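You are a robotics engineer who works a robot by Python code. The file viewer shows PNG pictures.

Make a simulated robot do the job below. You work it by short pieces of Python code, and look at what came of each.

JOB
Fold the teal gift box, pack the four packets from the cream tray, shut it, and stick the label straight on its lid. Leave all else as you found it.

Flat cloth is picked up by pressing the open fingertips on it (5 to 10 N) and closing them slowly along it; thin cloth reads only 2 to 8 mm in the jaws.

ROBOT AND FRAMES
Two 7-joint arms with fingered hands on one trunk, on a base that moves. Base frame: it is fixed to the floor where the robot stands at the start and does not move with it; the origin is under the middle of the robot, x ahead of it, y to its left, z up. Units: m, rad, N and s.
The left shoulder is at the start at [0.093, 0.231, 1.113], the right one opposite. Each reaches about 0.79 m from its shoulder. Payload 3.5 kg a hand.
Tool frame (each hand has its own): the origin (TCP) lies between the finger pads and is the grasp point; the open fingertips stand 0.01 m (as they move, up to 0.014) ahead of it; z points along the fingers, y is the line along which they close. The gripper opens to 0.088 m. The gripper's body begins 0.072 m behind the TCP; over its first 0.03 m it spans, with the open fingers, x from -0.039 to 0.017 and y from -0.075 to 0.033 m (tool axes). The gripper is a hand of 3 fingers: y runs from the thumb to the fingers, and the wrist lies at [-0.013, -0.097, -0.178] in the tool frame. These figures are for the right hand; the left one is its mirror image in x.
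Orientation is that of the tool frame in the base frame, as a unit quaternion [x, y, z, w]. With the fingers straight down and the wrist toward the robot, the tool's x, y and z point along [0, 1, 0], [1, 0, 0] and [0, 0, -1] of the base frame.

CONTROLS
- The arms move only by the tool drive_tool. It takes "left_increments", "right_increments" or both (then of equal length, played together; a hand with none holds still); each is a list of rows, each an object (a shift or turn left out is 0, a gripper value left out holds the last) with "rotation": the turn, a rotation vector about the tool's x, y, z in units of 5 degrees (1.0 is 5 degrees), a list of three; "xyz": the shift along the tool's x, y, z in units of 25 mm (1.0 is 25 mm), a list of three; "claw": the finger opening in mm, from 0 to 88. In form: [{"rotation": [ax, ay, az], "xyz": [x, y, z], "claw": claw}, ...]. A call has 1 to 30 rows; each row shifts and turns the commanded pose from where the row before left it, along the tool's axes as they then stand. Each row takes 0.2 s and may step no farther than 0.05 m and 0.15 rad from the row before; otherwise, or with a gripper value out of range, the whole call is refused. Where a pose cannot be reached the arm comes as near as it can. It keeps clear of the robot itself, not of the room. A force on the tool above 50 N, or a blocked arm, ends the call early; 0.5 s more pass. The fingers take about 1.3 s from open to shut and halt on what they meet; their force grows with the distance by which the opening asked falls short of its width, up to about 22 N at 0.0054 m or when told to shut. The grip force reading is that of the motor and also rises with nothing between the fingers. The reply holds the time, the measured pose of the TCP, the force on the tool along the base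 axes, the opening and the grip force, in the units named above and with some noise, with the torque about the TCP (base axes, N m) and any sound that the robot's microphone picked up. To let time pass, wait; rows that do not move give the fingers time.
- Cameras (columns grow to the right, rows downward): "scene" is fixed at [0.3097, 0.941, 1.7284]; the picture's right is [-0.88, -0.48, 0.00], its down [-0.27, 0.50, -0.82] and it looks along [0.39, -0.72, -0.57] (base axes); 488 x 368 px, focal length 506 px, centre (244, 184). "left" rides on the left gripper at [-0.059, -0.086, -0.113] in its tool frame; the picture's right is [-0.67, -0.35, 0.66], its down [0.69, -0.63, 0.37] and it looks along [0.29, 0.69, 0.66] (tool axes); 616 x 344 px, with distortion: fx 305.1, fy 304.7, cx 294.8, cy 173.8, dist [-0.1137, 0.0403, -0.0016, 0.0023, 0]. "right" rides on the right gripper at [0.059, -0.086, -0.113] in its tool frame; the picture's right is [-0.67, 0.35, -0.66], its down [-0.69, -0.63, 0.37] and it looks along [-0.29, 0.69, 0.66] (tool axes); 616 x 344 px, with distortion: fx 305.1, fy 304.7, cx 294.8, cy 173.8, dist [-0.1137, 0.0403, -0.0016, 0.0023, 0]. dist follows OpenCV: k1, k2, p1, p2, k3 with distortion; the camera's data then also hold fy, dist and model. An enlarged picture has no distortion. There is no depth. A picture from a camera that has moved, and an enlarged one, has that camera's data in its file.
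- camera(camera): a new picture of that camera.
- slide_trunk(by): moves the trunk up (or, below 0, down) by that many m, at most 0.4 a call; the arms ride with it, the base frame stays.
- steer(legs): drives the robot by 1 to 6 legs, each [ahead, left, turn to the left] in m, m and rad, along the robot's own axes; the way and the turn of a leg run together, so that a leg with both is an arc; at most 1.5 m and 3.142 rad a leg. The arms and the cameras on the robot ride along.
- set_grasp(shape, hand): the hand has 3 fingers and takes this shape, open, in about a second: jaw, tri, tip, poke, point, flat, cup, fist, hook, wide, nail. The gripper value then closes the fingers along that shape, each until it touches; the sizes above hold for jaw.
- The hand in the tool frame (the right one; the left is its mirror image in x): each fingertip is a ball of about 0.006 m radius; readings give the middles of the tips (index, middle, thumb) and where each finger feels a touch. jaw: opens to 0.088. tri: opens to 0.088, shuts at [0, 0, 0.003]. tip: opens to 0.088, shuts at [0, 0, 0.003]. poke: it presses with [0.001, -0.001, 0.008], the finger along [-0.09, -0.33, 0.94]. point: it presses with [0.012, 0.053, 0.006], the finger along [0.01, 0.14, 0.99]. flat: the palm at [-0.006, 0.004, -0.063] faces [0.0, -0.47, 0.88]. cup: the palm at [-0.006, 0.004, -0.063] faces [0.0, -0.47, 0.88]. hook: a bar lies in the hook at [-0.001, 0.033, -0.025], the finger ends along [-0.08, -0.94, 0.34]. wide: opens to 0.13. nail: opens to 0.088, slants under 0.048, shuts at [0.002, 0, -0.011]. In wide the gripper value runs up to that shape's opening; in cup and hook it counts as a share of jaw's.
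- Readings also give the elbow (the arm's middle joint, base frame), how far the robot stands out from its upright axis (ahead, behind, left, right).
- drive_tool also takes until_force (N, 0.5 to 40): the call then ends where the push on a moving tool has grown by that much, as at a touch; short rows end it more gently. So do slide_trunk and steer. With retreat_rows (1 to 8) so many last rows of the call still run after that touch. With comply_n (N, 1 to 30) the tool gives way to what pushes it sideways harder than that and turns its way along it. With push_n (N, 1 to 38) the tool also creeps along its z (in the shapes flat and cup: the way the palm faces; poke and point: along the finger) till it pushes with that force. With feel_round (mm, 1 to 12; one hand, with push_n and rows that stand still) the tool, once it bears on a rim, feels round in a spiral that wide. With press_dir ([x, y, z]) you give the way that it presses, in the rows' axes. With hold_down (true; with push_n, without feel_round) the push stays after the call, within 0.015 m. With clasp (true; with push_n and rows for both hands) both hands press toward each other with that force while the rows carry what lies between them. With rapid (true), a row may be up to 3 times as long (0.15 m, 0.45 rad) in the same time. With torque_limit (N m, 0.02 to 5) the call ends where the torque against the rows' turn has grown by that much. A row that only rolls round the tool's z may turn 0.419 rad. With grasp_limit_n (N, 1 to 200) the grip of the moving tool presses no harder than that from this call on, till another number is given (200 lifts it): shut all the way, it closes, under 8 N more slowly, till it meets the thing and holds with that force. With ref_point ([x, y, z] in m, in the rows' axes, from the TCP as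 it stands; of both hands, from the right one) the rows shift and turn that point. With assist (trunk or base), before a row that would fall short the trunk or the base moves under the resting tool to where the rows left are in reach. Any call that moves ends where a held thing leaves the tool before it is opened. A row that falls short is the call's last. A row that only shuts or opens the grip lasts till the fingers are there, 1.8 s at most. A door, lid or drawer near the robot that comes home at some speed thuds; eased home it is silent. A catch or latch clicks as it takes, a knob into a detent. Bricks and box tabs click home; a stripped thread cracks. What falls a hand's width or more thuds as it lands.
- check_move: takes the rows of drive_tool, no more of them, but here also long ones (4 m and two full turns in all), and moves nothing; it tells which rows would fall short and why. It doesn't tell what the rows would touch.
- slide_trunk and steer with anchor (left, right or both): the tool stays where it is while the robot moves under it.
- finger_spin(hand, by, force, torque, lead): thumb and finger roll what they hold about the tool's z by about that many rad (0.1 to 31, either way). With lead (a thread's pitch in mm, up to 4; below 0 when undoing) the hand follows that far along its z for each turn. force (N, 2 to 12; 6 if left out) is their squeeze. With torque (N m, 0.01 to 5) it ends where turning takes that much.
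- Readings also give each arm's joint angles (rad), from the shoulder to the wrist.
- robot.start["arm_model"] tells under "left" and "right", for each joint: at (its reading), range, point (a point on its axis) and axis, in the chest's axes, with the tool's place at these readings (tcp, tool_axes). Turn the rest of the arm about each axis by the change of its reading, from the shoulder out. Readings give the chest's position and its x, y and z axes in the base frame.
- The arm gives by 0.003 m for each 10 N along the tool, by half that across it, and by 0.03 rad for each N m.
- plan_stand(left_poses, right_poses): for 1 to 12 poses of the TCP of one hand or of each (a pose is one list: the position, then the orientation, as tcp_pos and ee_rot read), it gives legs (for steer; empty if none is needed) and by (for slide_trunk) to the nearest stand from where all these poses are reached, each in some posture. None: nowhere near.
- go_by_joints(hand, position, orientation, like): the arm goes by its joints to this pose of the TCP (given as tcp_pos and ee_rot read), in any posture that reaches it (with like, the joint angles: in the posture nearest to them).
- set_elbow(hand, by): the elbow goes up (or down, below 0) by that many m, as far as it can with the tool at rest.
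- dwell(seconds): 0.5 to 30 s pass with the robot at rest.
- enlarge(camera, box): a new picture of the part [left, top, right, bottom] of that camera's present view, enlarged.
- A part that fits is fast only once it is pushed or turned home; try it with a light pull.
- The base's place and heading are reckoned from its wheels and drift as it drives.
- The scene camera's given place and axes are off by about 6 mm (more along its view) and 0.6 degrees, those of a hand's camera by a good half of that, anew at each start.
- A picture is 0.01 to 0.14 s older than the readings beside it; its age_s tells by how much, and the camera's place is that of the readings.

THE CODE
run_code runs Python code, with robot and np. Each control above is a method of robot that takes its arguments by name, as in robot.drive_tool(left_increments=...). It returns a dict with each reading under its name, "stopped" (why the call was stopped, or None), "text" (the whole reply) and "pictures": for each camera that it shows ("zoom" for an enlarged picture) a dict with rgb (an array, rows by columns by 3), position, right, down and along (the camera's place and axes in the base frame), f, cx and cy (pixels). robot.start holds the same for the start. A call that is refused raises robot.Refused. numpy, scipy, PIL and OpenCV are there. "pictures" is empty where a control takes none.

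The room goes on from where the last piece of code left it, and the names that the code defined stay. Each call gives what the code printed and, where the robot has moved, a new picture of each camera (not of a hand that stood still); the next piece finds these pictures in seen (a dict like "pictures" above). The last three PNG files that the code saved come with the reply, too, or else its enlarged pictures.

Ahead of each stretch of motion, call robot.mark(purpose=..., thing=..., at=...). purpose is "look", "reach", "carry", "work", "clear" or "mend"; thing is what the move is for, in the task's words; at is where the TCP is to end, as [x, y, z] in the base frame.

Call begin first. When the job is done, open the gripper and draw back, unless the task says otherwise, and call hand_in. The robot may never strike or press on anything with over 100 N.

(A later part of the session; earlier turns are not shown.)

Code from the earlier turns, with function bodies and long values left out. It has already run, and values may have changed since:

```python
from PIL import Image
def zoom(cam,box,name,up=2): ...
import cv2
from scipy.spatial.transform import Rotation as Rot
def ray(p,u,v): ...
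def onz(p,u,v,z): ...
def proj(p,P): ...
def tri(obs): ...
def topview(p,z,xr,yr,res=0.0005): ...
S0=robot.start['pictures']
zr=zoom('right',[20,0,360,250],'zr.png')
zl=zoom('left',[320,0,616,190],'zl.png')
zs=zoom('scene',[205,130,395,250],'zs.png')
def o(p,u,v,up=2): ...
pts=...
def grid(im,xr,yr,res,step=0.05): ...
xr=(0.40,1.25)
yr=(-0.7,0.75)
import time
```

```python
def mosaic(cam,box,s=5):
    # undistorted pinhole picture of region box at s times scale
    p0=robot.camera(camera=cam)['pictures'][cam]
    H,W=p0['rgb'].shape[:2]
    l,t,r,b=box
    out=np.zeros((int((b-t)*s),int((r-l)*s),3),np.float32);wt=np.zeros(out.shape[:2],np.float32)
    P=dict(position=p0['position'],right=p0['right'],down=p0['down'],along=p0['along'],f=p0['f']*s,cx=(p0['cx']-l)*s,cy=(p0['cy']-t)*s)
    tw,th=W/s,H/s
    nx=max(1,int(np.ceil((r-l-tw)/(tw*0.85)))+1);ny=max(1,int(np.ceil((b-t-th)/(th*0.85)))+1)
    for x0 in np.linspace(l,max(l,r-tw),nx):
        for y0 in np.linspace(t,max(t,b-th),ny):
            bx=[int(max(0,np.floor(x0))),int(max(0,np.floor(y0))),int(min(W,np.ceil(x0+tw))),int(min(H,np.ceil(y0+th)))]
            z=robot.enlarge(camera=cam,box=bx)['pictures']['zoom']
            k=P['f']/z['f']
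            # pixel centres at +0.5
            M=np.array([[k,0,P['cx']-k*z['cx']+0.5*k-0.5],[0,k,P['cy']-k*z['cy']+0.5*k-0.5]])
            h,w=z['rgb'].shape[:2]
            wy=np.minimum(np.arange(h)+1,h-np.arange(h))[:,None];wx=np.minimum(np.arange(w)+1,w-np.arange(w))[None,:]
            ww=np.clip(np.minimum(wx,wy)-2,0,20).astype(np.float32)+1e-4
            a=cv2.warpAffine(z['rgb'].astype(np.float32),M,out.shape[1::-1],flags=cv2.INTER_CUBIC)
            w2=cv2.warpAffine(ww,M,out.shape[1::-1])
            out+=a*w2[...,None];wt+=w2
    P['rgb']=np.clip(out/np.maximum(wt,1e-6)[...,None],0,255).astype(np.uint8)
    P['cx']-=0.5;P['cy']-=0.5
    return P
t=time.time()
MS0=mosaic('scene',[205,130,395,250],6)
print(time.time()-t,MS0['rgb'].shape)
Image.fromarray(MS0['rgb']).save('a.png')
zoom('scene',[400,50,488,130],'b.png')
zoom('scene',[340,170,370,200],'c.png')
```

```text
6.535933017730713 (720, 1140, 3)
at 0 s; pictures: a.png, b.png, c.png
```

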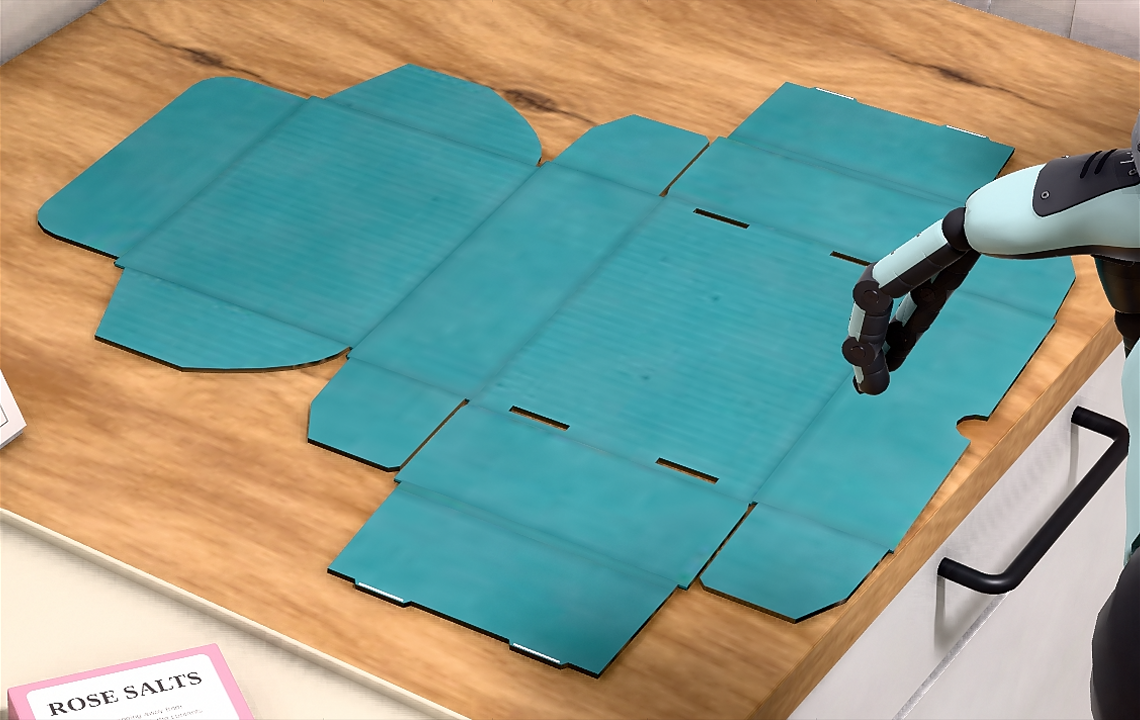

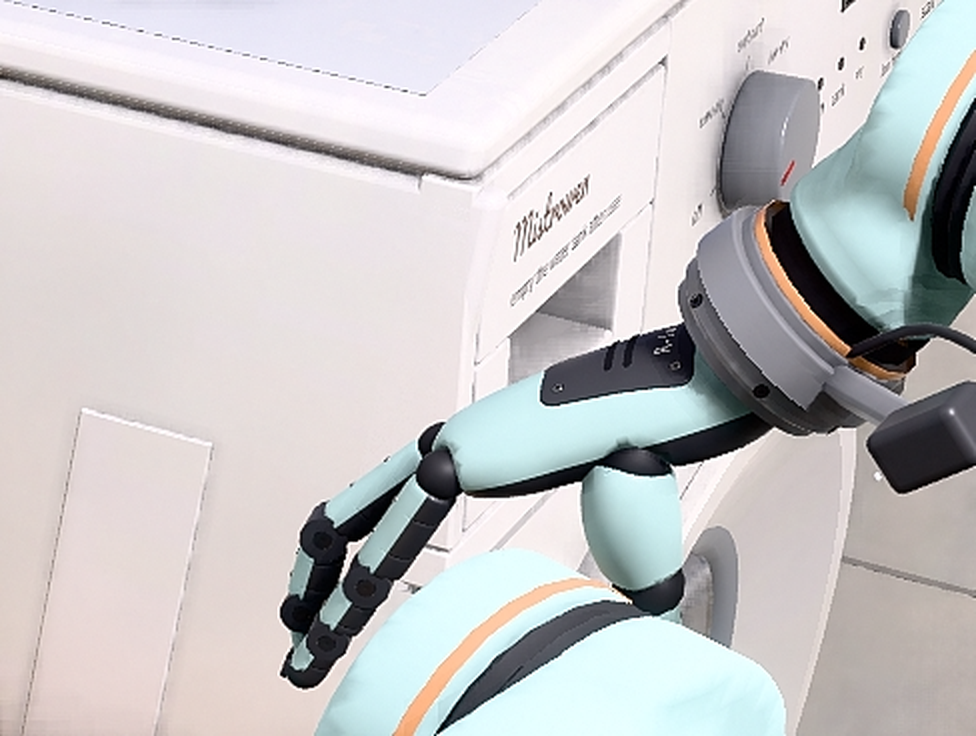

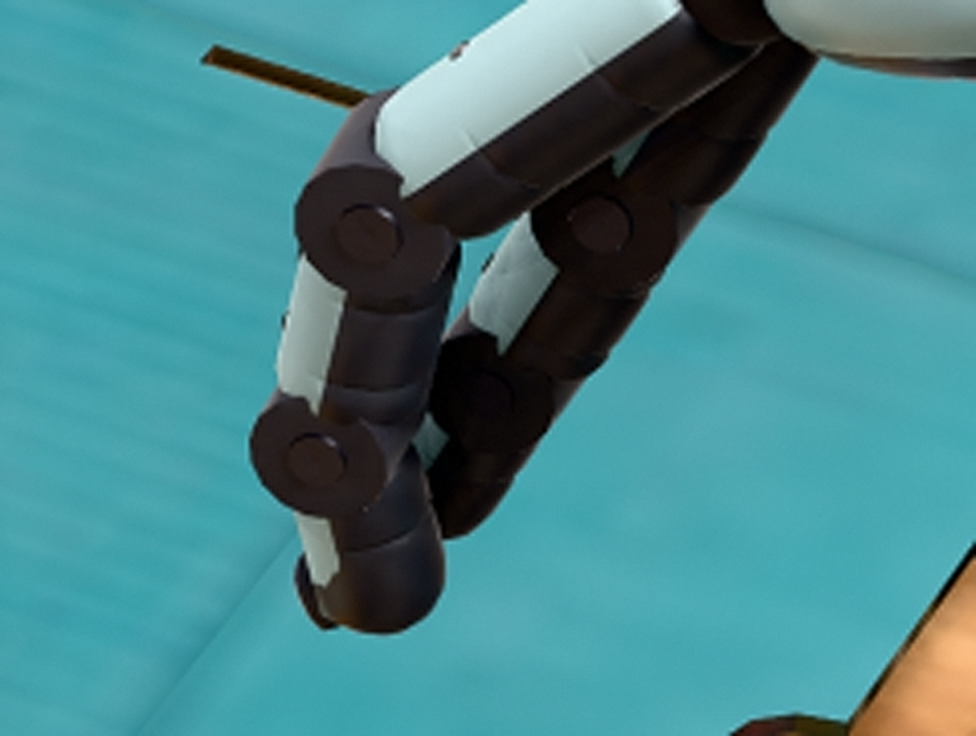

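```python
MR0=mosaic('right',[20,0,350,250],4)
ML0=mosaic('left',[330,0,616,190],4)
Image.fromarray(MR0['rgb']).save('a.png')
Image.fromarray(ML0['rgb']).save('b.png')
xr=(0.52,1.06);yr=(-0.52,0.04)
Image.fromarray(topview(MS0,0.87,xr,yr,0.0005)).save('c.png')
```

```text
at 0 s; pictures: a.png, b.png, c.png
```

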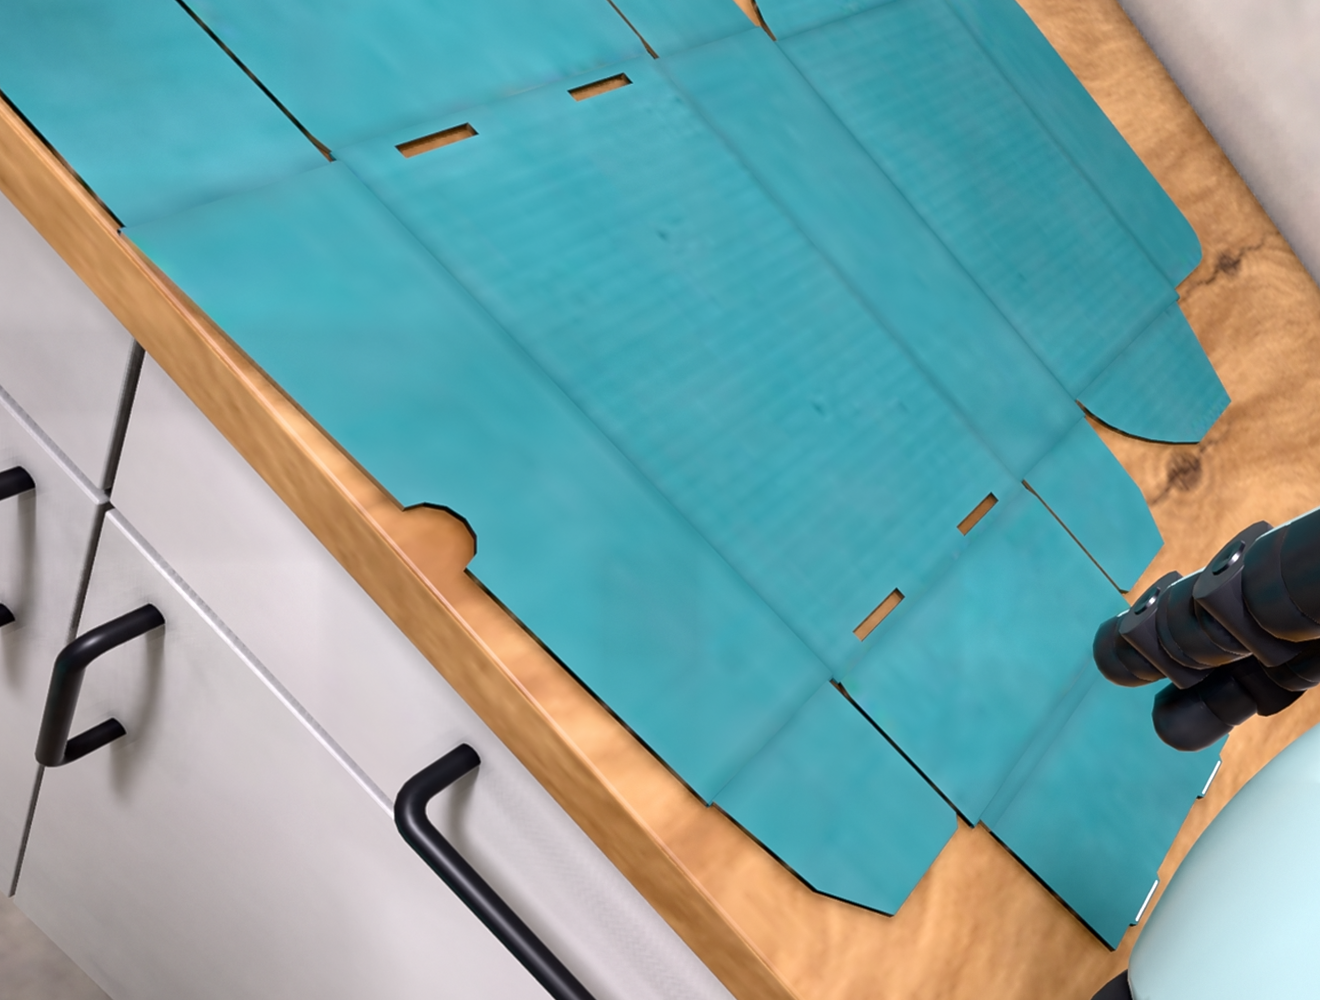

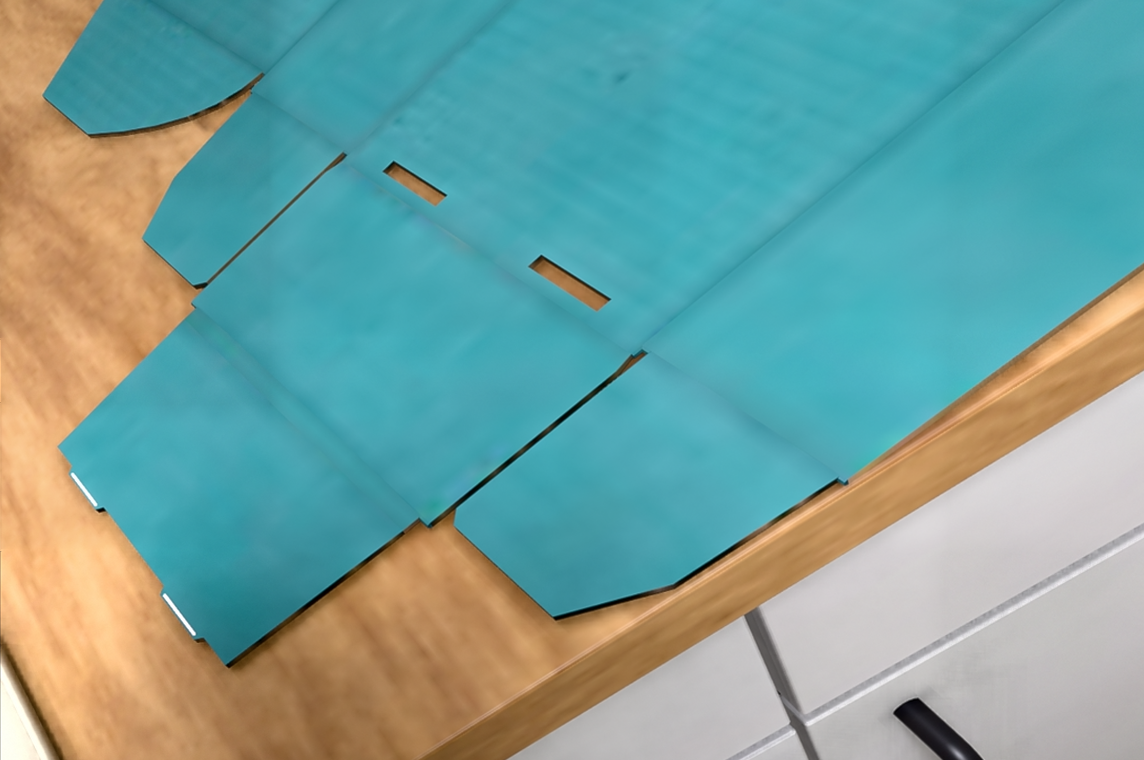

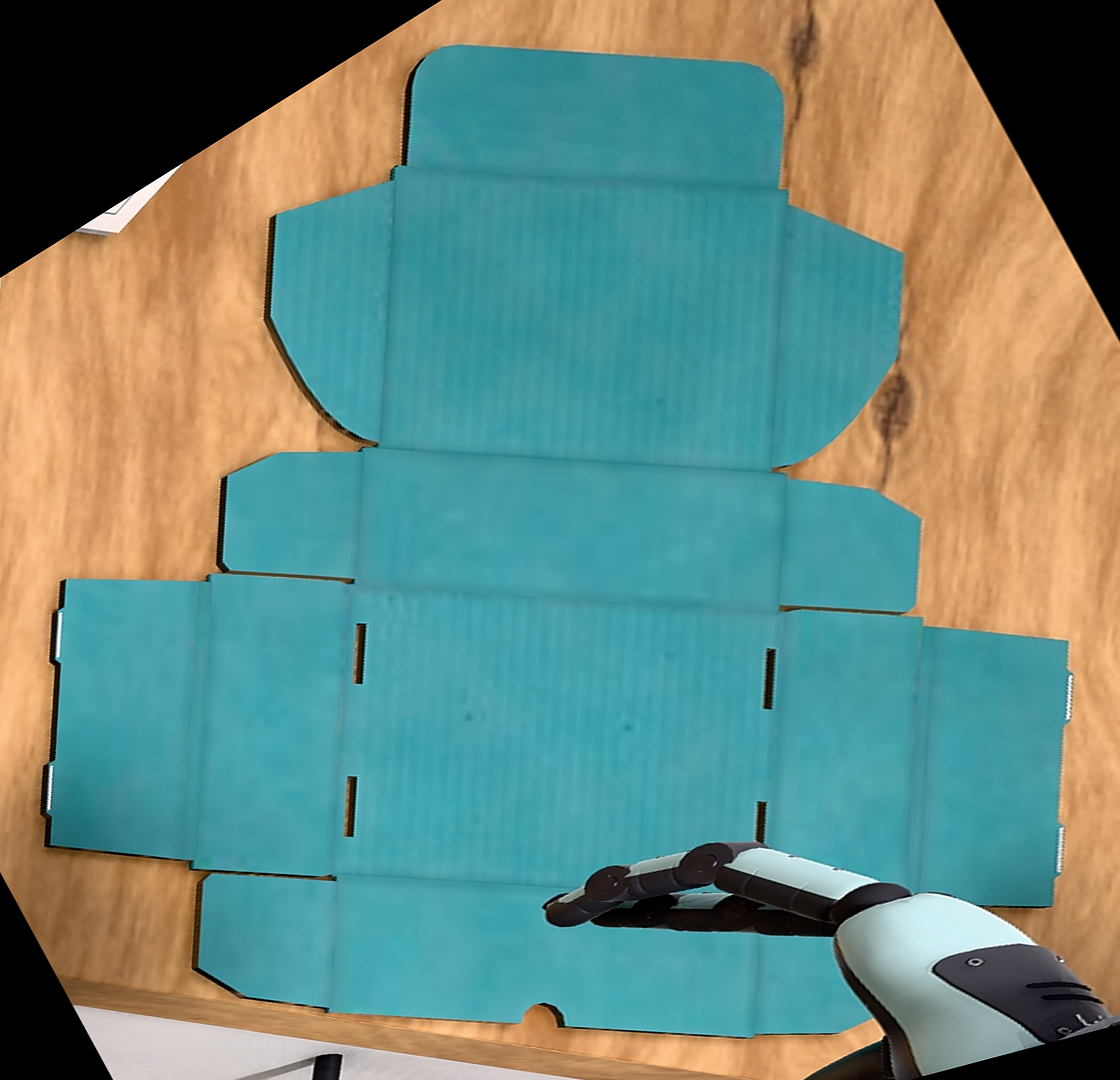

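```python
from scipy.optimize import least_squares
def corr(p,c):
    # c: 3 translation (camera axes, m), 3 rotation (camera axes)
    A=np.stack([p['right'],p['down'],p['along']],1)
    U,_,Vt=np.linalg.svd(A);A=U@Vt
    B=A@Rot.from_rotvec(c[3:]).as_matrix()
    q=dict(p);q['position']=np.array(p['position'])+A@c[:3];q['right'],q['down'],q['along']=B.T
    return q
OBS=[('s',MS0,[('inB',1,328,569),('inF',1,598,673),('inB',-1,786,82),('inF',-1,1014,148),('outB',1,395,480),('outF',1,686,587),('outB',-1,720,136),('wing',1,95,336),('wing',-1,408,64),('lid',1,115,262),('lid',-1,311,96),('earB',1,307,438),('earB',-1,635,114),('earF',1,796,619),('fw',1,893,550),('fw',-1,1055,318),('slB',1,540,418),('slF',1,687,470),('slB',-1,722,218)]),
('r',MR0,[('slF',1,438,140),('slB',1,601,87),('slB',-1,978,513),('slF',-1,879,614.5),('fw',1,120,231),('fw',-1,709,803),('earF',-1,893,914),('outF',-1,974,824),('inF',-1,1114,947),('earB',-1,1163,547),('wing',-1,1231,402)]),
('l',ML0,[('slB',1,415,183),('slF',1,569.5,283),('fw',1,848,482),('earF',1,555,616),('outF',1,429,524),('inF',1,228,664),('inB',1,58,446),('outB',1,191,303),('earB',1,142,238),('wing',1,43,96)])]
names={'in':(0.067,0.255),'out':(0.074,0.18),'sl':(0.038,0.103),'ear':(0.125,0.175),'wing':(0.26,0.16),'lid':(0.28,0.1),'fw':(-0.14,0.107)}
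NK=list(names)
def toolpose(r,h): return np.array(r[h+'_tcp_pos']),Rot.from_quat(r[h+'_ee_rot']).as_matrix()
def tipsW(r,h):
    p,R=toolpose(r,h);return p+np.array(r[h+'_fingertips'])@R.T
zs2=robot.enlarge(camera='scene',box=[400,50,488,130])['pictures']['zoom']
TIP=[('r',MR0,tipsW(robot.start,'right')[0],1128,650),('r',MR0,tipsW(robot.start,'right')[1],1188,716),('s',MS0,tipsW(robot.start,'left')[1],873,378),('s',zs2,tipsW(robot.start,'right')[0],152,334)]
for c,p,X,u,v in TIP: print(proj(p,X),u,v)
def unpack(x):
    return dict(s=x[0:6],r=x[6:12],l=x[12:18]),x[18],x[19:22],{k:x[22+2*i:24+2*i] for i,k in enumerate(NK)}
def res0(x,zfix=None):
    C,z,bp,D=unpack(x);out=[]
    c,s=np.cos(bp[2]),np.sin(bp[2])
    for cam,p,L in OBS:
        q=corr(p,C[cam])
        for n,sg,u,v in L:
            if n in D: a,b=D[n]
            else:
                a,b=D[n[:-1]];a=a if n[-1]=='B' else -a
            b=b*sg
            X=np.array([bp[0]+c*a-s*b,bp[1]+s*a+c*b,z])
            out+=list((proj(q,X)[0]-[u,v])/1.5)
    for cam,p,X,u,v in TIP:
        out+=list((proj(corr(p,C[cam]),X)[0]-[u,v])/(4 if cam=='r' else 3))
    out+=list(C['s'][:3]/[0.004,0.004,0.008])+list(C['s'][3:]/0.007)
    for k in 'rl': out+=list(C[k][:3]/0.0025)+list(C[k][3:]/0.005)
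    if zfix: out.append((z-zfix)/0.0003)
    return np.array(out)
x0=np.r_[np.zeros(18),0.87,0.68,-0.24,-0.055,np.ravel([names[k] for k in NK])]
sol=least_squares(res0,x0)
C,zt,bp,D=unpack(sol.x)
np.set_printoptions(suppress=True,precision=4,linewidth=160)
print(C,zt,bp,np.degrees(bp[2]),D);print(sol.fun.round(1))
cov=np.linalg.inv(sol.jac.T@sol.jac);print(np.sqrt(np.diag(cov))[18:22])
```

```text
[[1149.31729655  658.3894157 ]] 1128 650
[[1201.89218161  724.22260748]] 1188 716
[[918.23367034 367.97123477]] 873 378
[[187.49475241 326.29668527]] 152 334
{'s': array([ 0.0061, -0.0014,  0.    ,  0.0029,  0.0086,  0.0048]), 'r': array([ 0.003 ,  0.0019, -0.0025,  0.0029, -0.0028,  0.0005]), 'l': array([-0.003 , -0.003 ,  0.0011,  0.0041,  0.0002,  0.0002])} 0.8819832206440152 [ 0.6694 -0.2393 -0.0688] -3.9402570084083575 {'in': array([0.0657, 0.2495]), 'out': array([0.0727, 0.1778]), 'sl': array([0.0379, 0.1024]), 'ear': array([0.1218, 0.1731]), 'wing': array([0.2525, 0.1566]), 'lid': array([0.2807, 0.097 ]), 'fw': array([-0.1399,  0.106 ])}
[ 0.5 -0.5  0.2  0.4 -0.2 -0.  -0.4 -0.2  0.1 -1.2  0.  -0.3  0.  -0.4 -0.1 -0.   0.6 -0.2 -0.1 -0.2  0.2  0.   0.8  0.5 -0.9  0.3 -0.7  0.2  0.4 -0.1  0.9
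  0.6 -0.7  0.6 -0.3  0.7 -0.7  0.2  0.   0.3 -0.3  0.  -0.5  0.6 -0.2 -0.2  0.6 -0.9  0.   0.9  0.3  0.2  0.2  0.7 -0.6  0.8  0.1 -2.1 -0.2 -0.5  0.   0.3
  0.3 -0.2  0.1 -0.7 -0.4  0.5 -0.6  0.  -0.7  0.1  0.7  0.1  0.7 -0.3  0.3  0.4 -0.4 -0.2  1.1  0.  -0.8 -0.2  0.4 -0.2  0.3 -0.5  1.5 -0.4  0.   0.4  1.2
  0.7  1.2  0.8 -1.   0.6 -0.6  0.1 -1.2 -1.2  0.4  0.8  0.   0. ]
[0.0013 0.0014 0.001  0.0023]
at 0 s; pictures: 052_zoom.png
```

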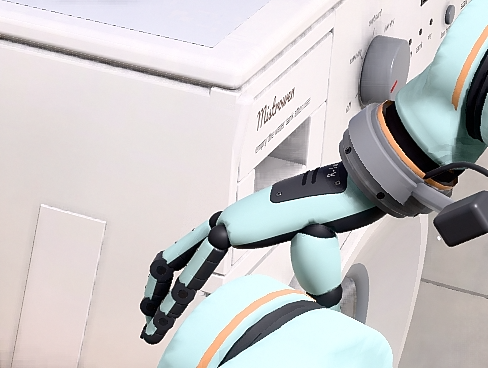

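```python
CAL={'scene':C['s'].copy(),'right':C['r'].copy(),'left':C['l'].copy()}
def planeview(p,O,a,b,ar,br,res):
    # rows: a decreasing, cols: b decreasing
    As=np.arange(ar[1],ar[0],-res);Bs=np.arange(br[1],br[0],-res)
    A,B=np.meshgrid(As,Bs,indexing='ij')
    P=O+A.ravel()[:,None]*a+B.ravel()[:,None]*b
    uv=proj(p,P).astype(np.float32)
    uv[((P-p['position'])@p['along'])<0.01]=-10
    return cv2.remap(p['rgb'],uv[:,0].reshape(A.shape),uv[:,1].reshape(A.shape),cv2.INTER_CUBIC)
def grid2(im,xr,yr,res,step=0.02,col=(255,0,0)):
    im=im.copy()
    for x in np.arange(np.ceil(xr[0]/step)*step,xr[1],step):
        r=int(round((xr[1]-x)/res));cv2.putText(im,'%d'%round(x*1000),(2,r+4),0,0.4,col,1)
        for y in np.arange(np.ceil(yr[0]/step)*step,yr[1],step):
            c=int(round((yr[1]-y)/res));cv2.drawMarker(im,(c,r),col,cv2.MARKER_CROSS,3,1)
    for y in np.arange(np.ceil(yr[0]/step)*step,yr[1],step):
        c=int(round((yr[1]-y)/res));cv2.putText(im,'%d'%round(y*1000),(c-12,12),0,0.35,col,1)
    return im
O=np.array([bp[0],bp[1],zt]);ua=np.array([np.cos(bp[2]),np.sin(bp[2]),0]);va=np.array([-np.sin(bp[2]),np.cos(bp[2]),0])
ar=(-0.17,0.36);br=(-0.27,0.27)
im=planeview(corr(MS0,CAL['scene']),O,ua,va,ar,br,0.0005)
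Image.fromarray(grid2(im,ar,br,0.0005)).save('a.png')
ar=(-0.16,0.16);br=(0.06,0.27)
im=planeview(corr(ML0,CAL['left']),O,ua,va,ar,br,0.00025)
Image.fromarray(grid2(im,ar,br,0.00025,0.01)).save('b.png')
# crease profiles
from scipy.ndimage import gaussian_filter1d as g1
from scipy.signal import find_peaks
def prof(p,ar,br,axis):
    im=planeview(p,O,ua,va,ar,br,0.00025).astype(float)[...,1]
    v=im.mean(axis=1-axis);co=np.arange((ar,br)[axis][1],(ar,br)[axis][0],-0.00025)
    d=g1(v,16)-g1(v,3);pk,_=find_peaks(d,prominence=1.5)
    return [(round(co[i]*1000,1),round(d[i],1)) for i in pk]
cs=corr(MS0,CAL['scene']);cr=corr(MR0,CAL['right']);cl=corr(ML0,CAL['left'])
print('u',prof(cs,(-0.15,0.36),(0.03,0.08),0));print('u',prof(cr,(-0.15,0.36),(-0.08,-0.03),0))
print('v base',prof(cl,(-0.02,0.02),(0.08,0.26),1));print('v ear',prof(cl,(-0.13,-0.09),(0.08,0.2),1));print('v bear',prof(cs,(0.08,0.12),(-0.2,0.2),1));print('v lid',prof(cs,(0.2,0.25),(-0.17,0.17),1));print('v tuck',prof(cs,(0.29,0.31),(-0.12,0.12),1))
```

```text
u [(np.float64(341.8), np.float64(6.4)), (np.float64(304.0), np.float64(0.8)), (np.float64(279.8), np.float64(6.1)), (np.float64(235.3), np.float64(0.6)), (np.float64(140.5), np.float64(9.8)), (np.float64(91.0), np.float64(0.9)), (np.float64(72.0), np.float64(6.2)), (np.float64(9.8), np.float64(1.0)), (np.float64(-71.2), np.float64(8.5)), (np.float64(-90.5), np.float64(0.5)), (np.float64(-140.5), np.float64(27.7))]
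u [(np.float64(349.8), np.float64(0.5)), (np.float64(340.5), np.float64(4.7)), (np.float64(280.3), np.float64(6.1)), (np.float64(172.5), np.float64(0.5)), (np.float64(140.5), np.float64(9.8)), (np.float64(118.5), np.float64(0.7)), (np.float64(72.3), np.float64(6.9)), (np.float64(10.0), np.float64(0.8)), (np.float64(-71.2), np.float64(8.0)), (np.float64(-86.2), np.float64(0.6)), (np.float64(-140.7), np.float64(73.3))]
v base [(np.float64(251.3), np.float64(11.3)), (np.float64(227.0), np.float64(1.1)), (np.float64(184.8), np.float64(4.3)), (np.float64(177.3), np.float64(5.3)), (np.float64(128.5), np.float64(0.8)), (np.float64(109.0), np.float64(6.2)), (np.float64(95.8), np.float64(1.3)), (np.float64(87.8), np.float64(1.0))]
v ear [(np.float64(187.2), np.float64(5.0)), (np.float64(174.2), np.float64(21.1)), (np.float64(164.5), np.float64(1.2)), (np.float64(150.7), np.float64(0.4)), (np.float64(106.2), np.float64(6.5)), (np.float64(88.5), np.float64(0.4))]
v bear [(np.float64(186.8), np.float64(2.9)), (np.float64(174.2), np.float64(92.7)), (np.float64(136.7), np.float64(0.6)), (np.float64(127.7), np.float64(0.6)), (np.float64(105.7), np.float64(7.2)), (np.float64(87.5), np.float64(1.2)), (np.float64(78.7), np.float64(1.7)), (np.float64(-37.0), np.float64(1.1)), (np.float64(-46.3), np.float64(1.0)), (np.float64(-59.8), np.float64(0.9)), (np.float64(-105.3), np.float64(8.3)), (np.float64(-172.5), np.float64(8.5)), (np.float64(-176.5), np.float64(-0.6)), (np.float64(-183.0), np.float64(8.6)), (np.float64(-191.0), np.float64(1.5)), (np.float64(-197.5), np.float64(3.2))]
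v lid [(np.float64(157.5), np.float64(81.2)), (np.float64(143.2), np.float64(2.6)), (np.float64(135.5), np.float64(2.3)), (np.float64(127.7), np.float64(1.3)), (np.float64(119.0), np.float64(1.4)), (np.float64(111.2), np.float64(1.7)), (np.float64(105.7), np.float64(-0.3)), (np.float64(97.2), np.float64(10.9)), (np.float64(81.0), np.float64(2.1)), (np.float64(73.5), np.float64(1.7)), (np.float64(66.0), np.float64(1.4)), (np.float64(57.2), np.float64(1.6)), (np.float64(49.5), np.float64(1.3)), (np.float64(42.2), np.float64(1.7)), (np.float64(34.2), np.float64(1.8)), (np.float64(26.7), np.float64(2.0)), (np.float64(19.2), np.float64(1.9)), (np.float64(11.7), np.float64(2.3)), (np.float64(4.2), np.float64(2.0)), (np.float64(-3.3), np.float64(1.9)), (np.float64(-11.0), np.float64(0.9)), (np.float64(-18.8), np.float64(0.8)), (np.float64(-27.3), np.float64(1.6)), (np.float64(-35.0), np.float64(1.4)), (np.float64(-42.5), np.float64(2.1)), (np.float64(-50.0), np.float64(1.9)), (np.float64(-57.5), np.float64(2.0)), (np.float64(-65.0), np.float64(2.1)), (np.float64(-72.5), np.float64(1.9)), (np.float64(-80.3), np.float64(1.9)), (np.float64(-87.8), np.float64(0.7)), (np.float64(-97.3), np.float64(7.6)), (np.float64(-110.3), np.float64(1.7)), (np.float64(-117.5), np.float64(1.9)), (np.float64(-125.0), np.float64(2.1)), (np.float64(-134.0), np.float64(1.0)), (np.float64(-141.8), np.float64(2.3)), (np.float64(-148.8), np.float64(1.0)), (np.float64(-161.5), np.float64(9.0))]
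v tuck [(np.float64(112.7), np.float64(5.8)), (np.float64(99.5), np.float64(-6.5)), (np.float64(93.7), np.float64(86.8)), (np.float64(-29.0), np.float64(0.8)), (np.float64(-46.5), np.float64(1.0)), (np.float64(-64.5), np.float64(0.9)), (np.float64(-76.5), np.float64(0.9)), (np.float64(-86.3), np.float64(1.6)), (np.float64(-96.5), np.float64(24.5)), (np.float64(-103.5), np.float64(-2.8)), (np.float64(-110.0), np.float64(2.0))]
at 0 s; pictures: a.png, b.png
```

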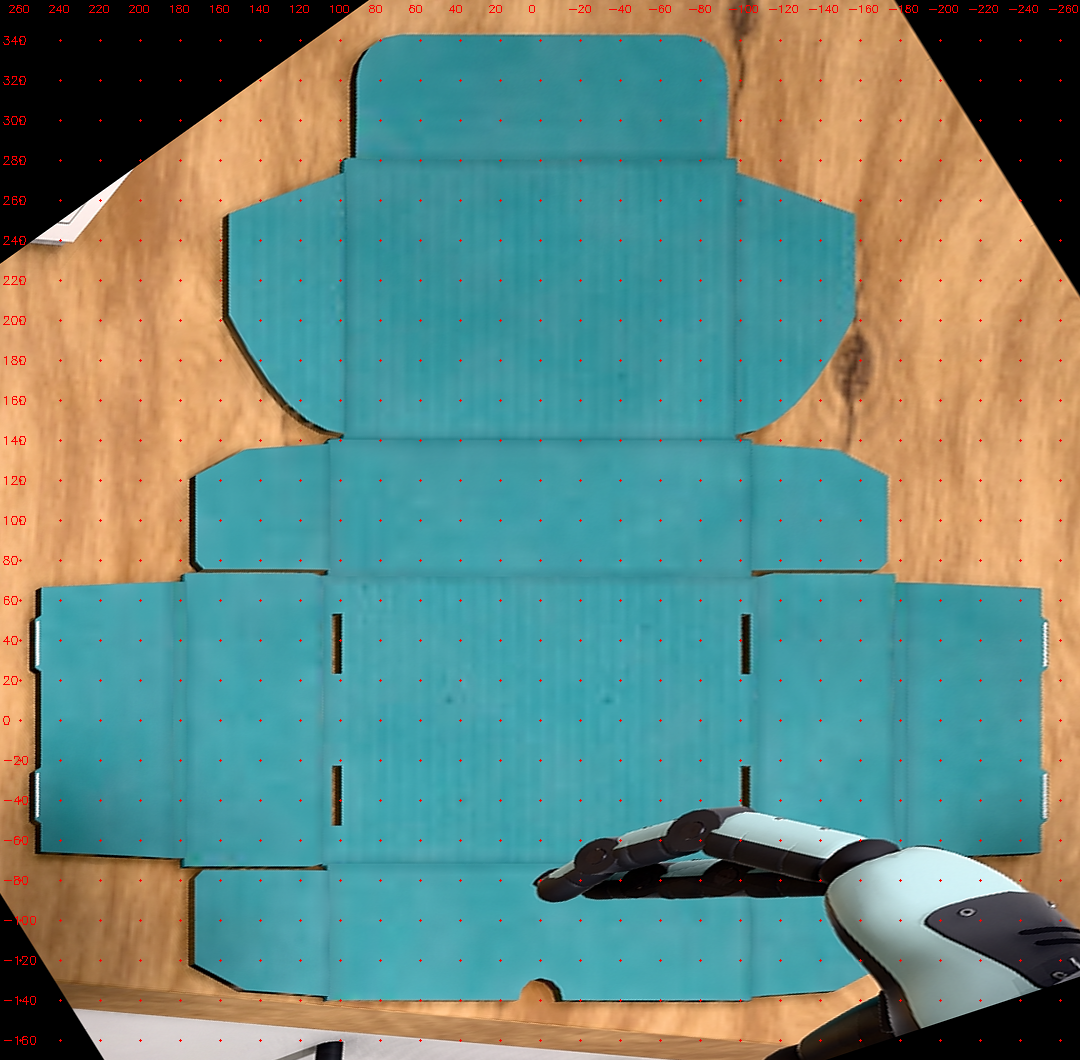

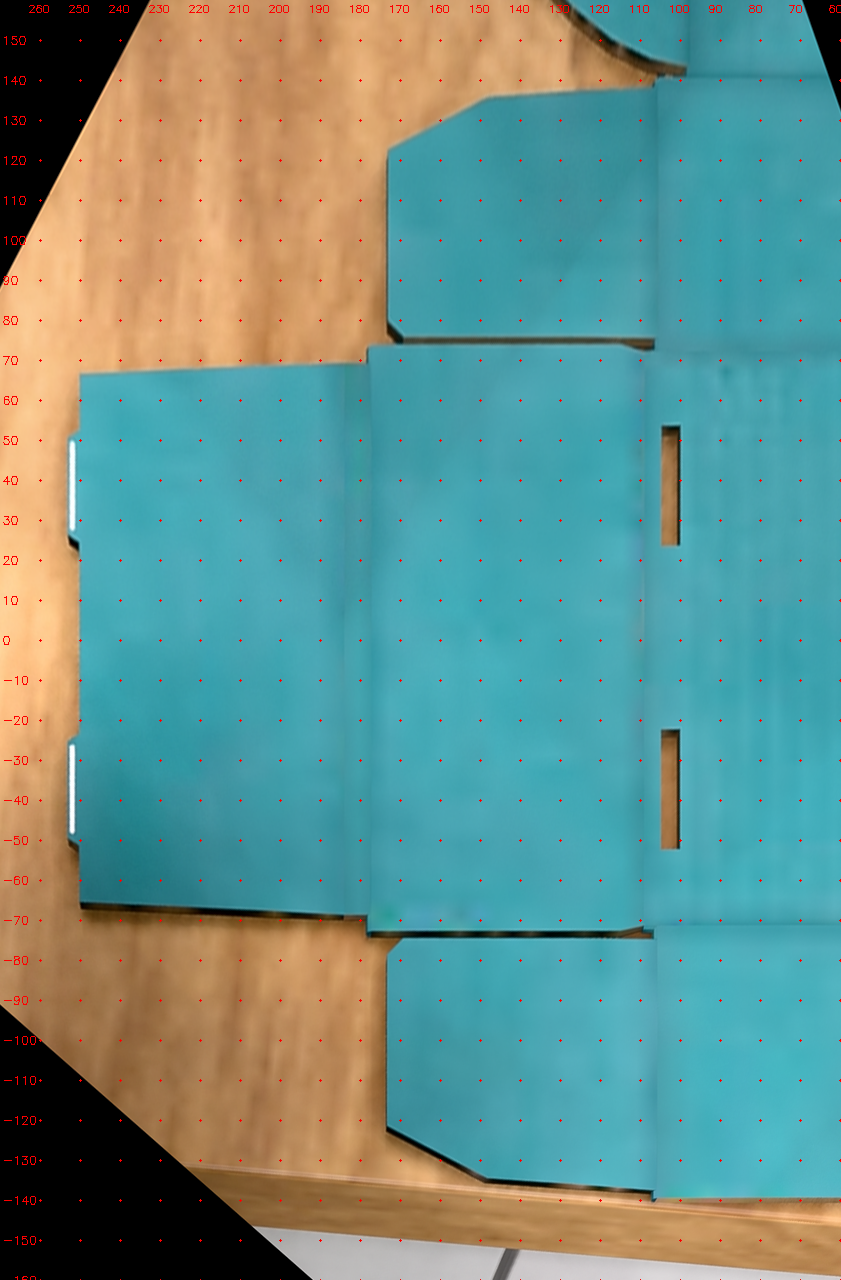

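```python
MT0=mosaic('scene',[80,210,300,368],5)
Image.fromarray(MT0['rgb']).save('a.png')
ML1=mosaic('left',[170,70,360,320],4)
Image.fromarray(ML1['rgb']).save('b.png')
MC=mosaic('scene',[140,175,205,235],6)
Image.fromarray(MC['rgb']).resize((390*3,360*3),Image.LANCZOS).save('c.png')
```

```text
at 0 s; pictures: a.png, b.png, c.png
```

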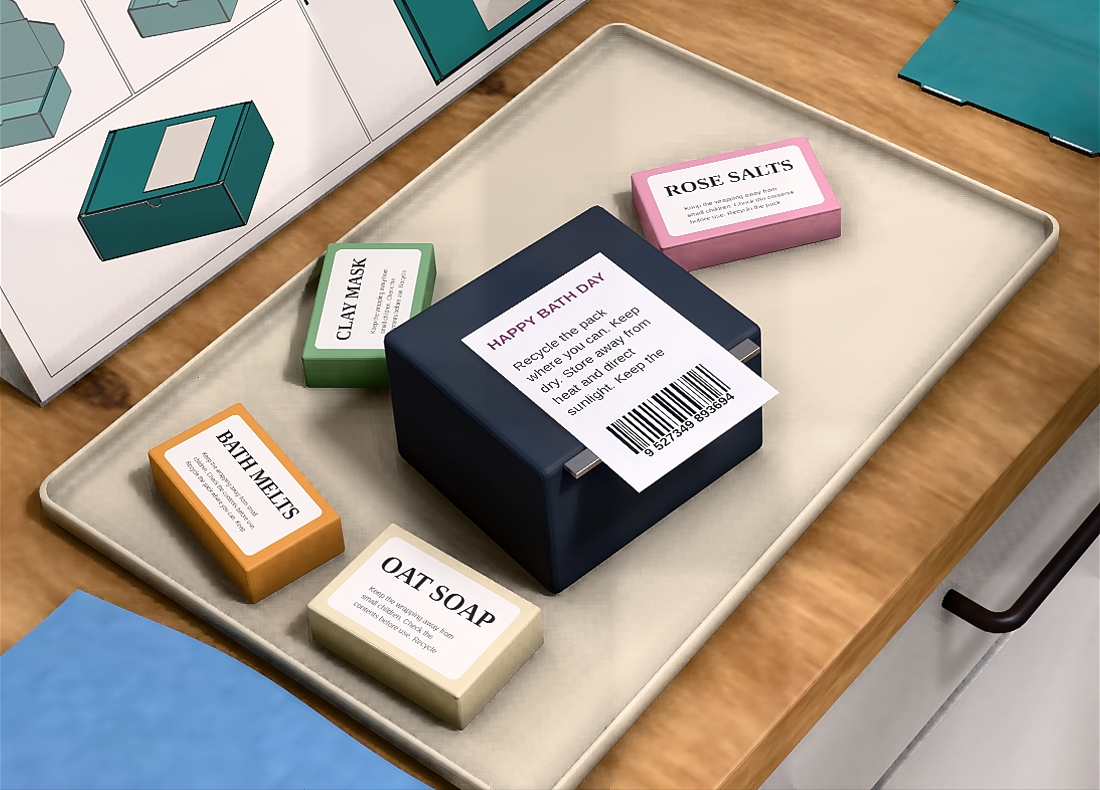

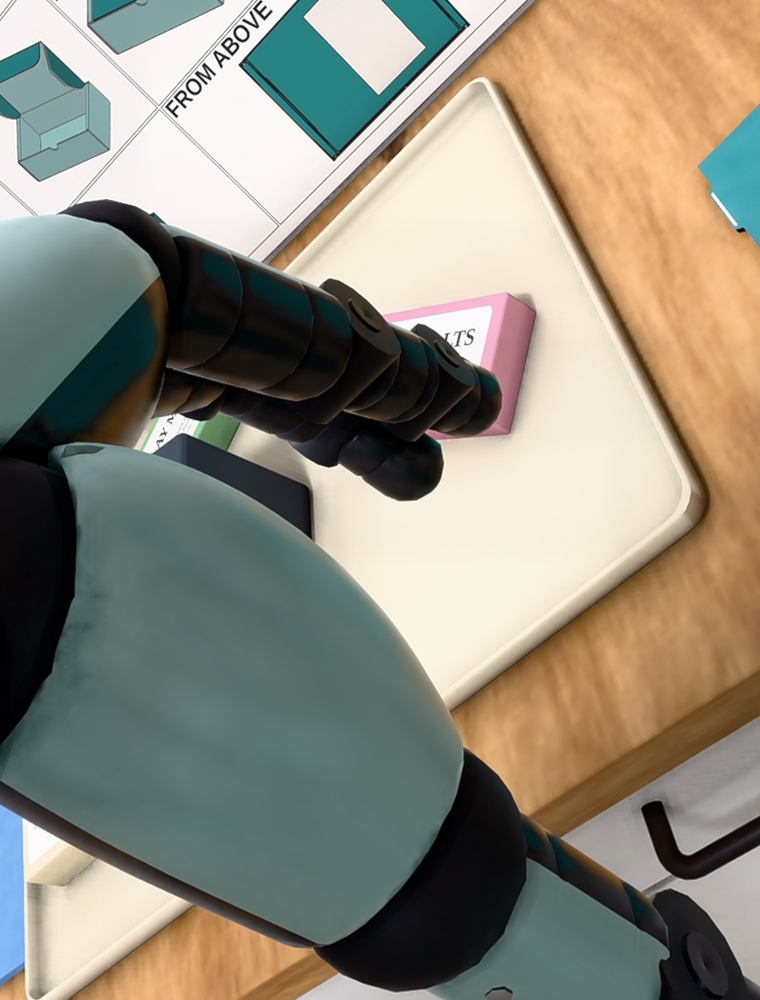

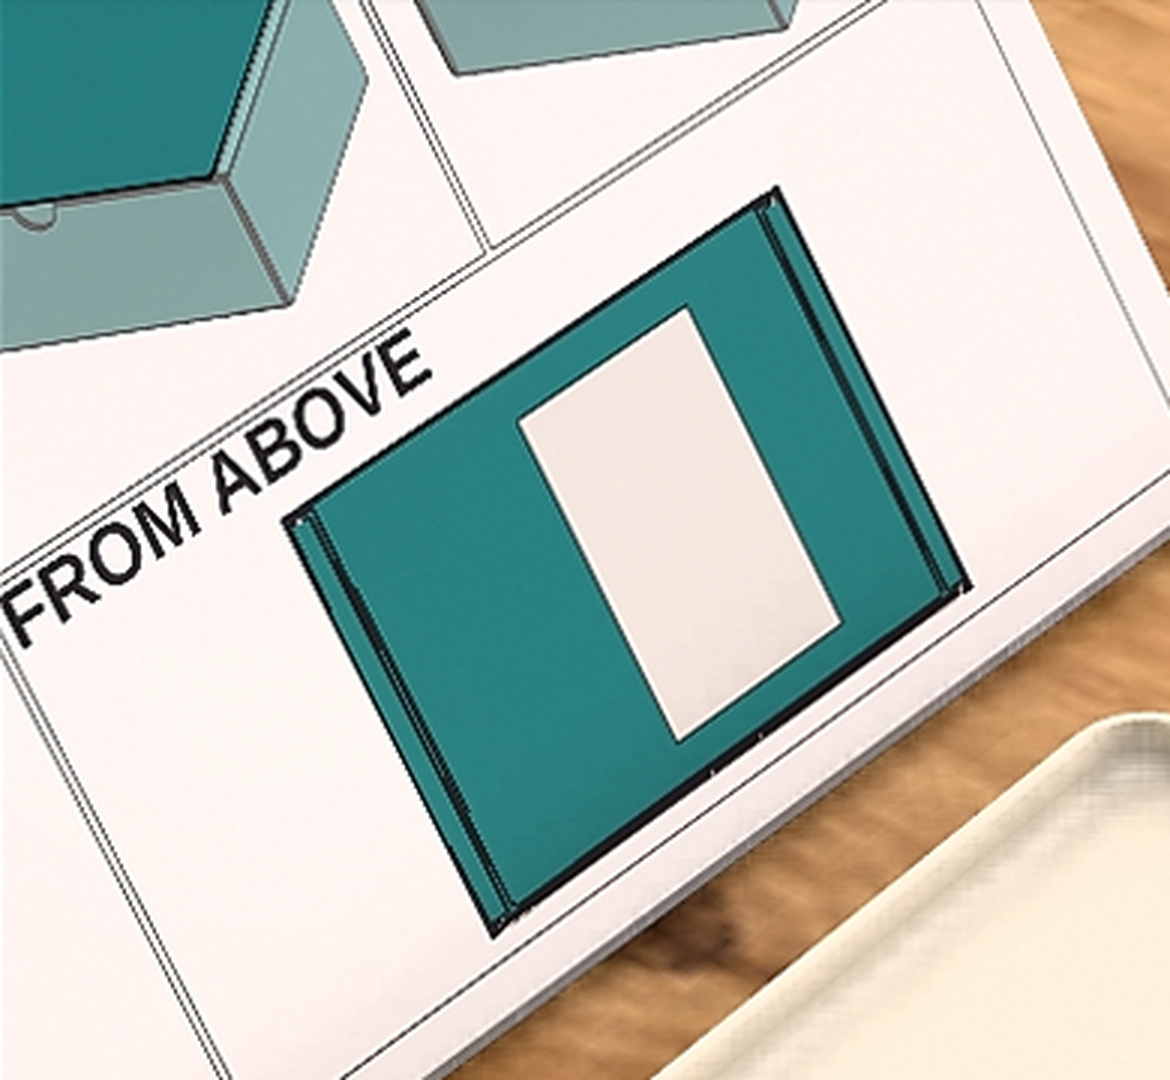

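```python
ct=corr(MT0,CAL['scene']);cl1=corr(ML1,CAL['left'])
print('pink top corner',tri([(ct,807,137),(cl1,511,292)]))
print('pink bottom corner',tri([(ct,841,235),(cl1,510,434)]))
def height(p,top,bot,zb):
    B=onz(p,*bot,zb);o_,d=ray(p,*top)
    t=((B-o_)[:2]@d[:2])/(d[:2]@d[:2]);return (o_+t*d)[2]-zb,B
ZT=0.883
for n,t,b in [('pink',(840,208),(841,235)),('oat',(461,699),(462,730)),('orange',(246,569),(250,603)),('green',(301,357),(305,387)),('disp',(549,474),(555,594))]:
    print(n,height(ct,t,b,ZT))
def rect(p,cs,z):
    P=np.array([onz(p,u,v,z) for u,v in cs]);e=np.roll(P,-1,0)-P
    return P.mean(0),np.linalg.norm(e,axis=1),np.degrees(np.arctan2(e[:,1],e[:,0])),P
for n,cs_,h in [('pink',[(629,173),(807,137),(840,208),(663,250)],0.02),('oat',[(392,522),(543,608),(461,699),(306,606)],0.02),('orange',[(239,402),(342,517),(246,569),(147,450)],0.022),('green',[(328,243),(434,243),(414,357),(301,357)],0.02),('label',[(461,336),(600,251),(779,392),(639,492)],0.076),('disp',[(384,334),(597,204),(763,325),(549,474)],0.075)]:
    a=rect(ct,cs_,ZT+h);print(n,a[0],a[1],a[2].round(1))
Hh=cv2.getPerspectiveTransform(np.float32([(283,519),(778,187),(972,587),(492,938)]),np.float32([(72.5,110),(72.5,-110),(-72.5,-110),(-72.5,110)]))
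print(cv2.perspectiveTransform(np.float32([[(517,422),(687,307),(843,624),(679,744)]]),Hh))
# counter edge
for uv in [(1144,262),(420,758)]: print(onz(cl,*uv,0.88))
print(onz(cr,790,998,0.88))
```

```text
pink top corner (array([0.76  , 0.0928, 0.9015]), [np.float64(2.657512370557411e-05), np.float64(2.6575123705477928e-05)])
pink bottom corner (array([0.7203, 0.1314, 0.8842]), [np.float64(0.0003513165258432332), np.float64(0.0003513165258431773)])
pink (np.float64(0.017608085729627687), array([0.7212, 0.13  , 0.883 ]))
oat (np.float64(0.018932965362263077), array([0.7219, 0.4512, 0.883 ]))
orange (np.float64(0.020821354061356545), array([0.8348, 0.4412, 0.883 ]))
green (np.float64(0.019010009994891885), array([0.8894, 0.333 , 0.883 ]))
disp (np.float64(0.07248136601445798), array([0.7258, 0.3779, 0.883 ]))
pink [0.7709 0.1459 0.903 ] [0.091  0.0544 0.0886 0.0576] [-134.8  135.2   47.2  -42.3]
oat [0.7586 0.4214 0.903 ] [0.0804 0.0519 0.0812 0.052 ] [174.5  85.4  -5.4 -95.5]
orange [0.8636 0.4054 0.905 ] [0.085  0.0444 0.0841 0.0441] [ 158.5   65.9  -21.6 -113. ]
green [0.8834 0.2889 0.903 ] [0.0501 0.074  0.0507 0.074 ] [-151.9  118.2   28.   -62.2]
label [0.7296 0.3156 0.959 ] [0.0755 0.1155 0.0763 0.117 ] [-108.7  161.6   72.4  -18.8]
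disp [0.7571 0.3067 0.958 ] [0.117  0.1073 0.1176 0.1088] [-108.1  163.1   72.7  -17.2]
[[[ 56.7243  18.7562]
  [ 56.6904 -57.8056]
  [-57.2318 -58.2446]
  [-57.5286  17.6564]]]
[ 0.5338 -0.1947  0.88  ]
[ 0.5545 -0.0074  0.88  ]
[ 0.4927 -0.3906  0.88  ]
at 0 s; pictures: none, as the robot has not moved
```

```python
MH=mosaic('scene',[400,40,488,130],6)
pR,RR=toolpose(robot.start,'right')
im=planeview(corr(MH,CAL['scene']),pR+RR[:,0]*0.012,-RR[:,2],RR[:,1],(-0.03,0.24),(-0.16,0.08),0.0003)
Image.fromarray(grid2(im,(-0.03,0.24),(-0.16,0.08),0.0003,0.02)).save('a.png')
MH2=mosaic('scene',[335,120,488,368],4)
Image.fromarray(MH2['rgb']).save('b.png')
Image.fromarray(S0['right']['rgb']).resize((1232,688),Image.LANCZOS).save('c.png')
```

```text
at 0 s; pictures: a.png, b.png, c.png
```

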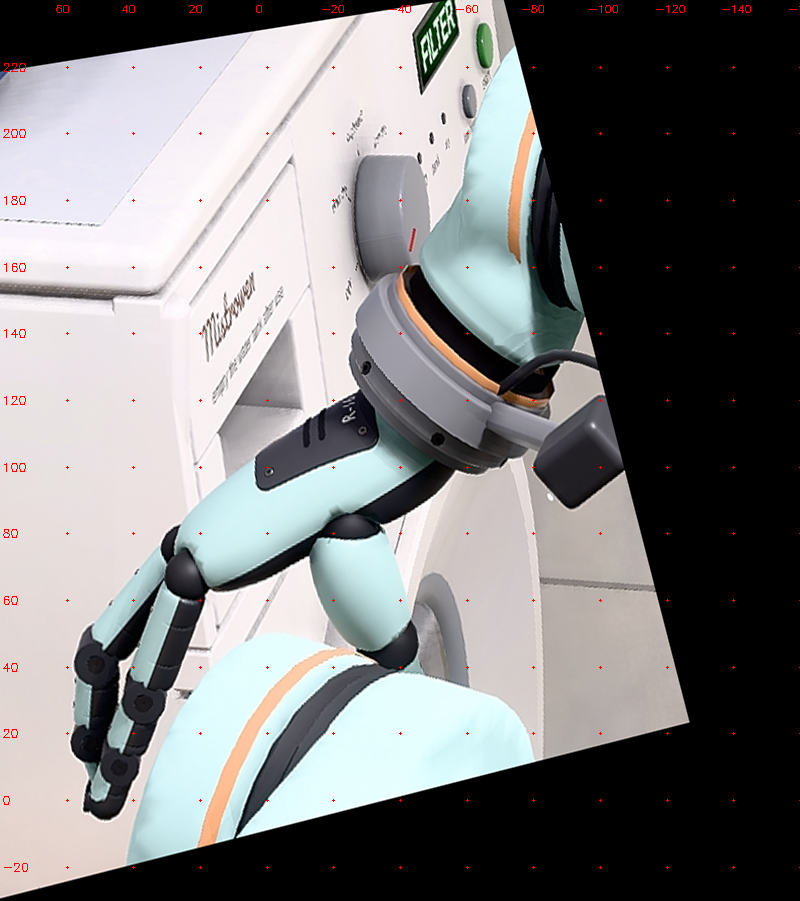

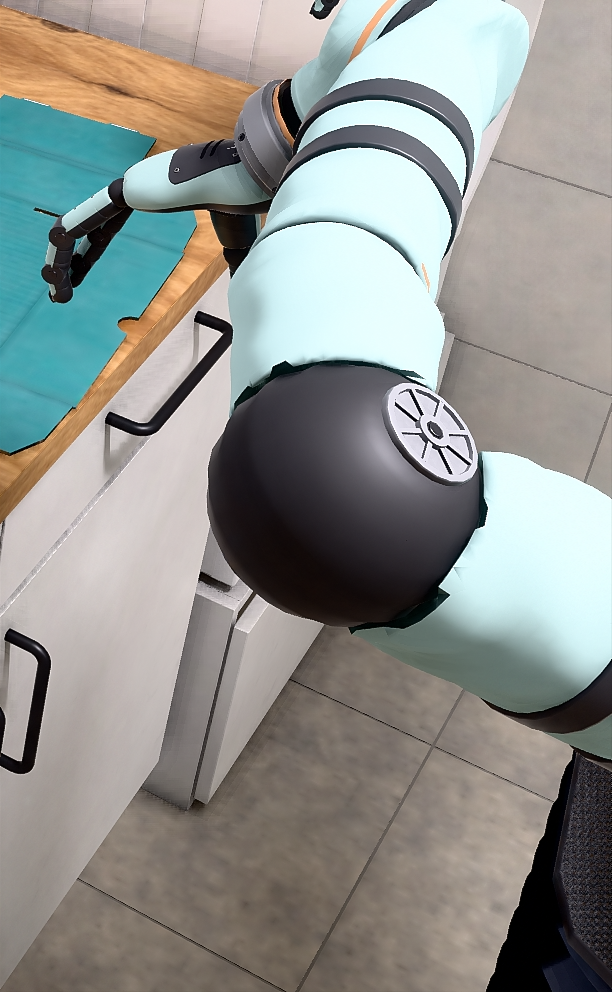

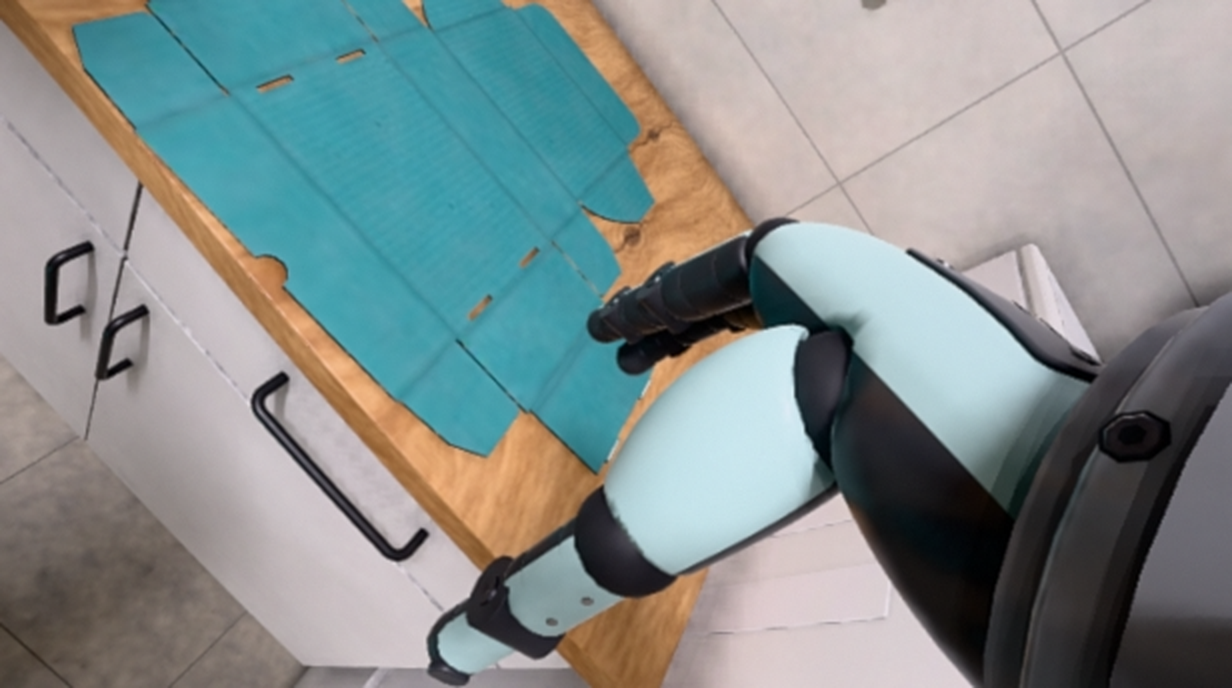

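```python
MW=mosaic('scene',[260,0,488,200],4)
Image.fromarray(MW['rgb']).save('a.png')
MW2=mosaic('right',[380,60,616,344],3)
Image.fromarray(MW2['rgb']).save('b.png')
MW3=mosaic('scene',[0,60,260,368],3)
Image.fromarray(MW3['rgb']).save('c.png')
```

```text
at 0 s; pictures: a.png, b.png, c.png
```

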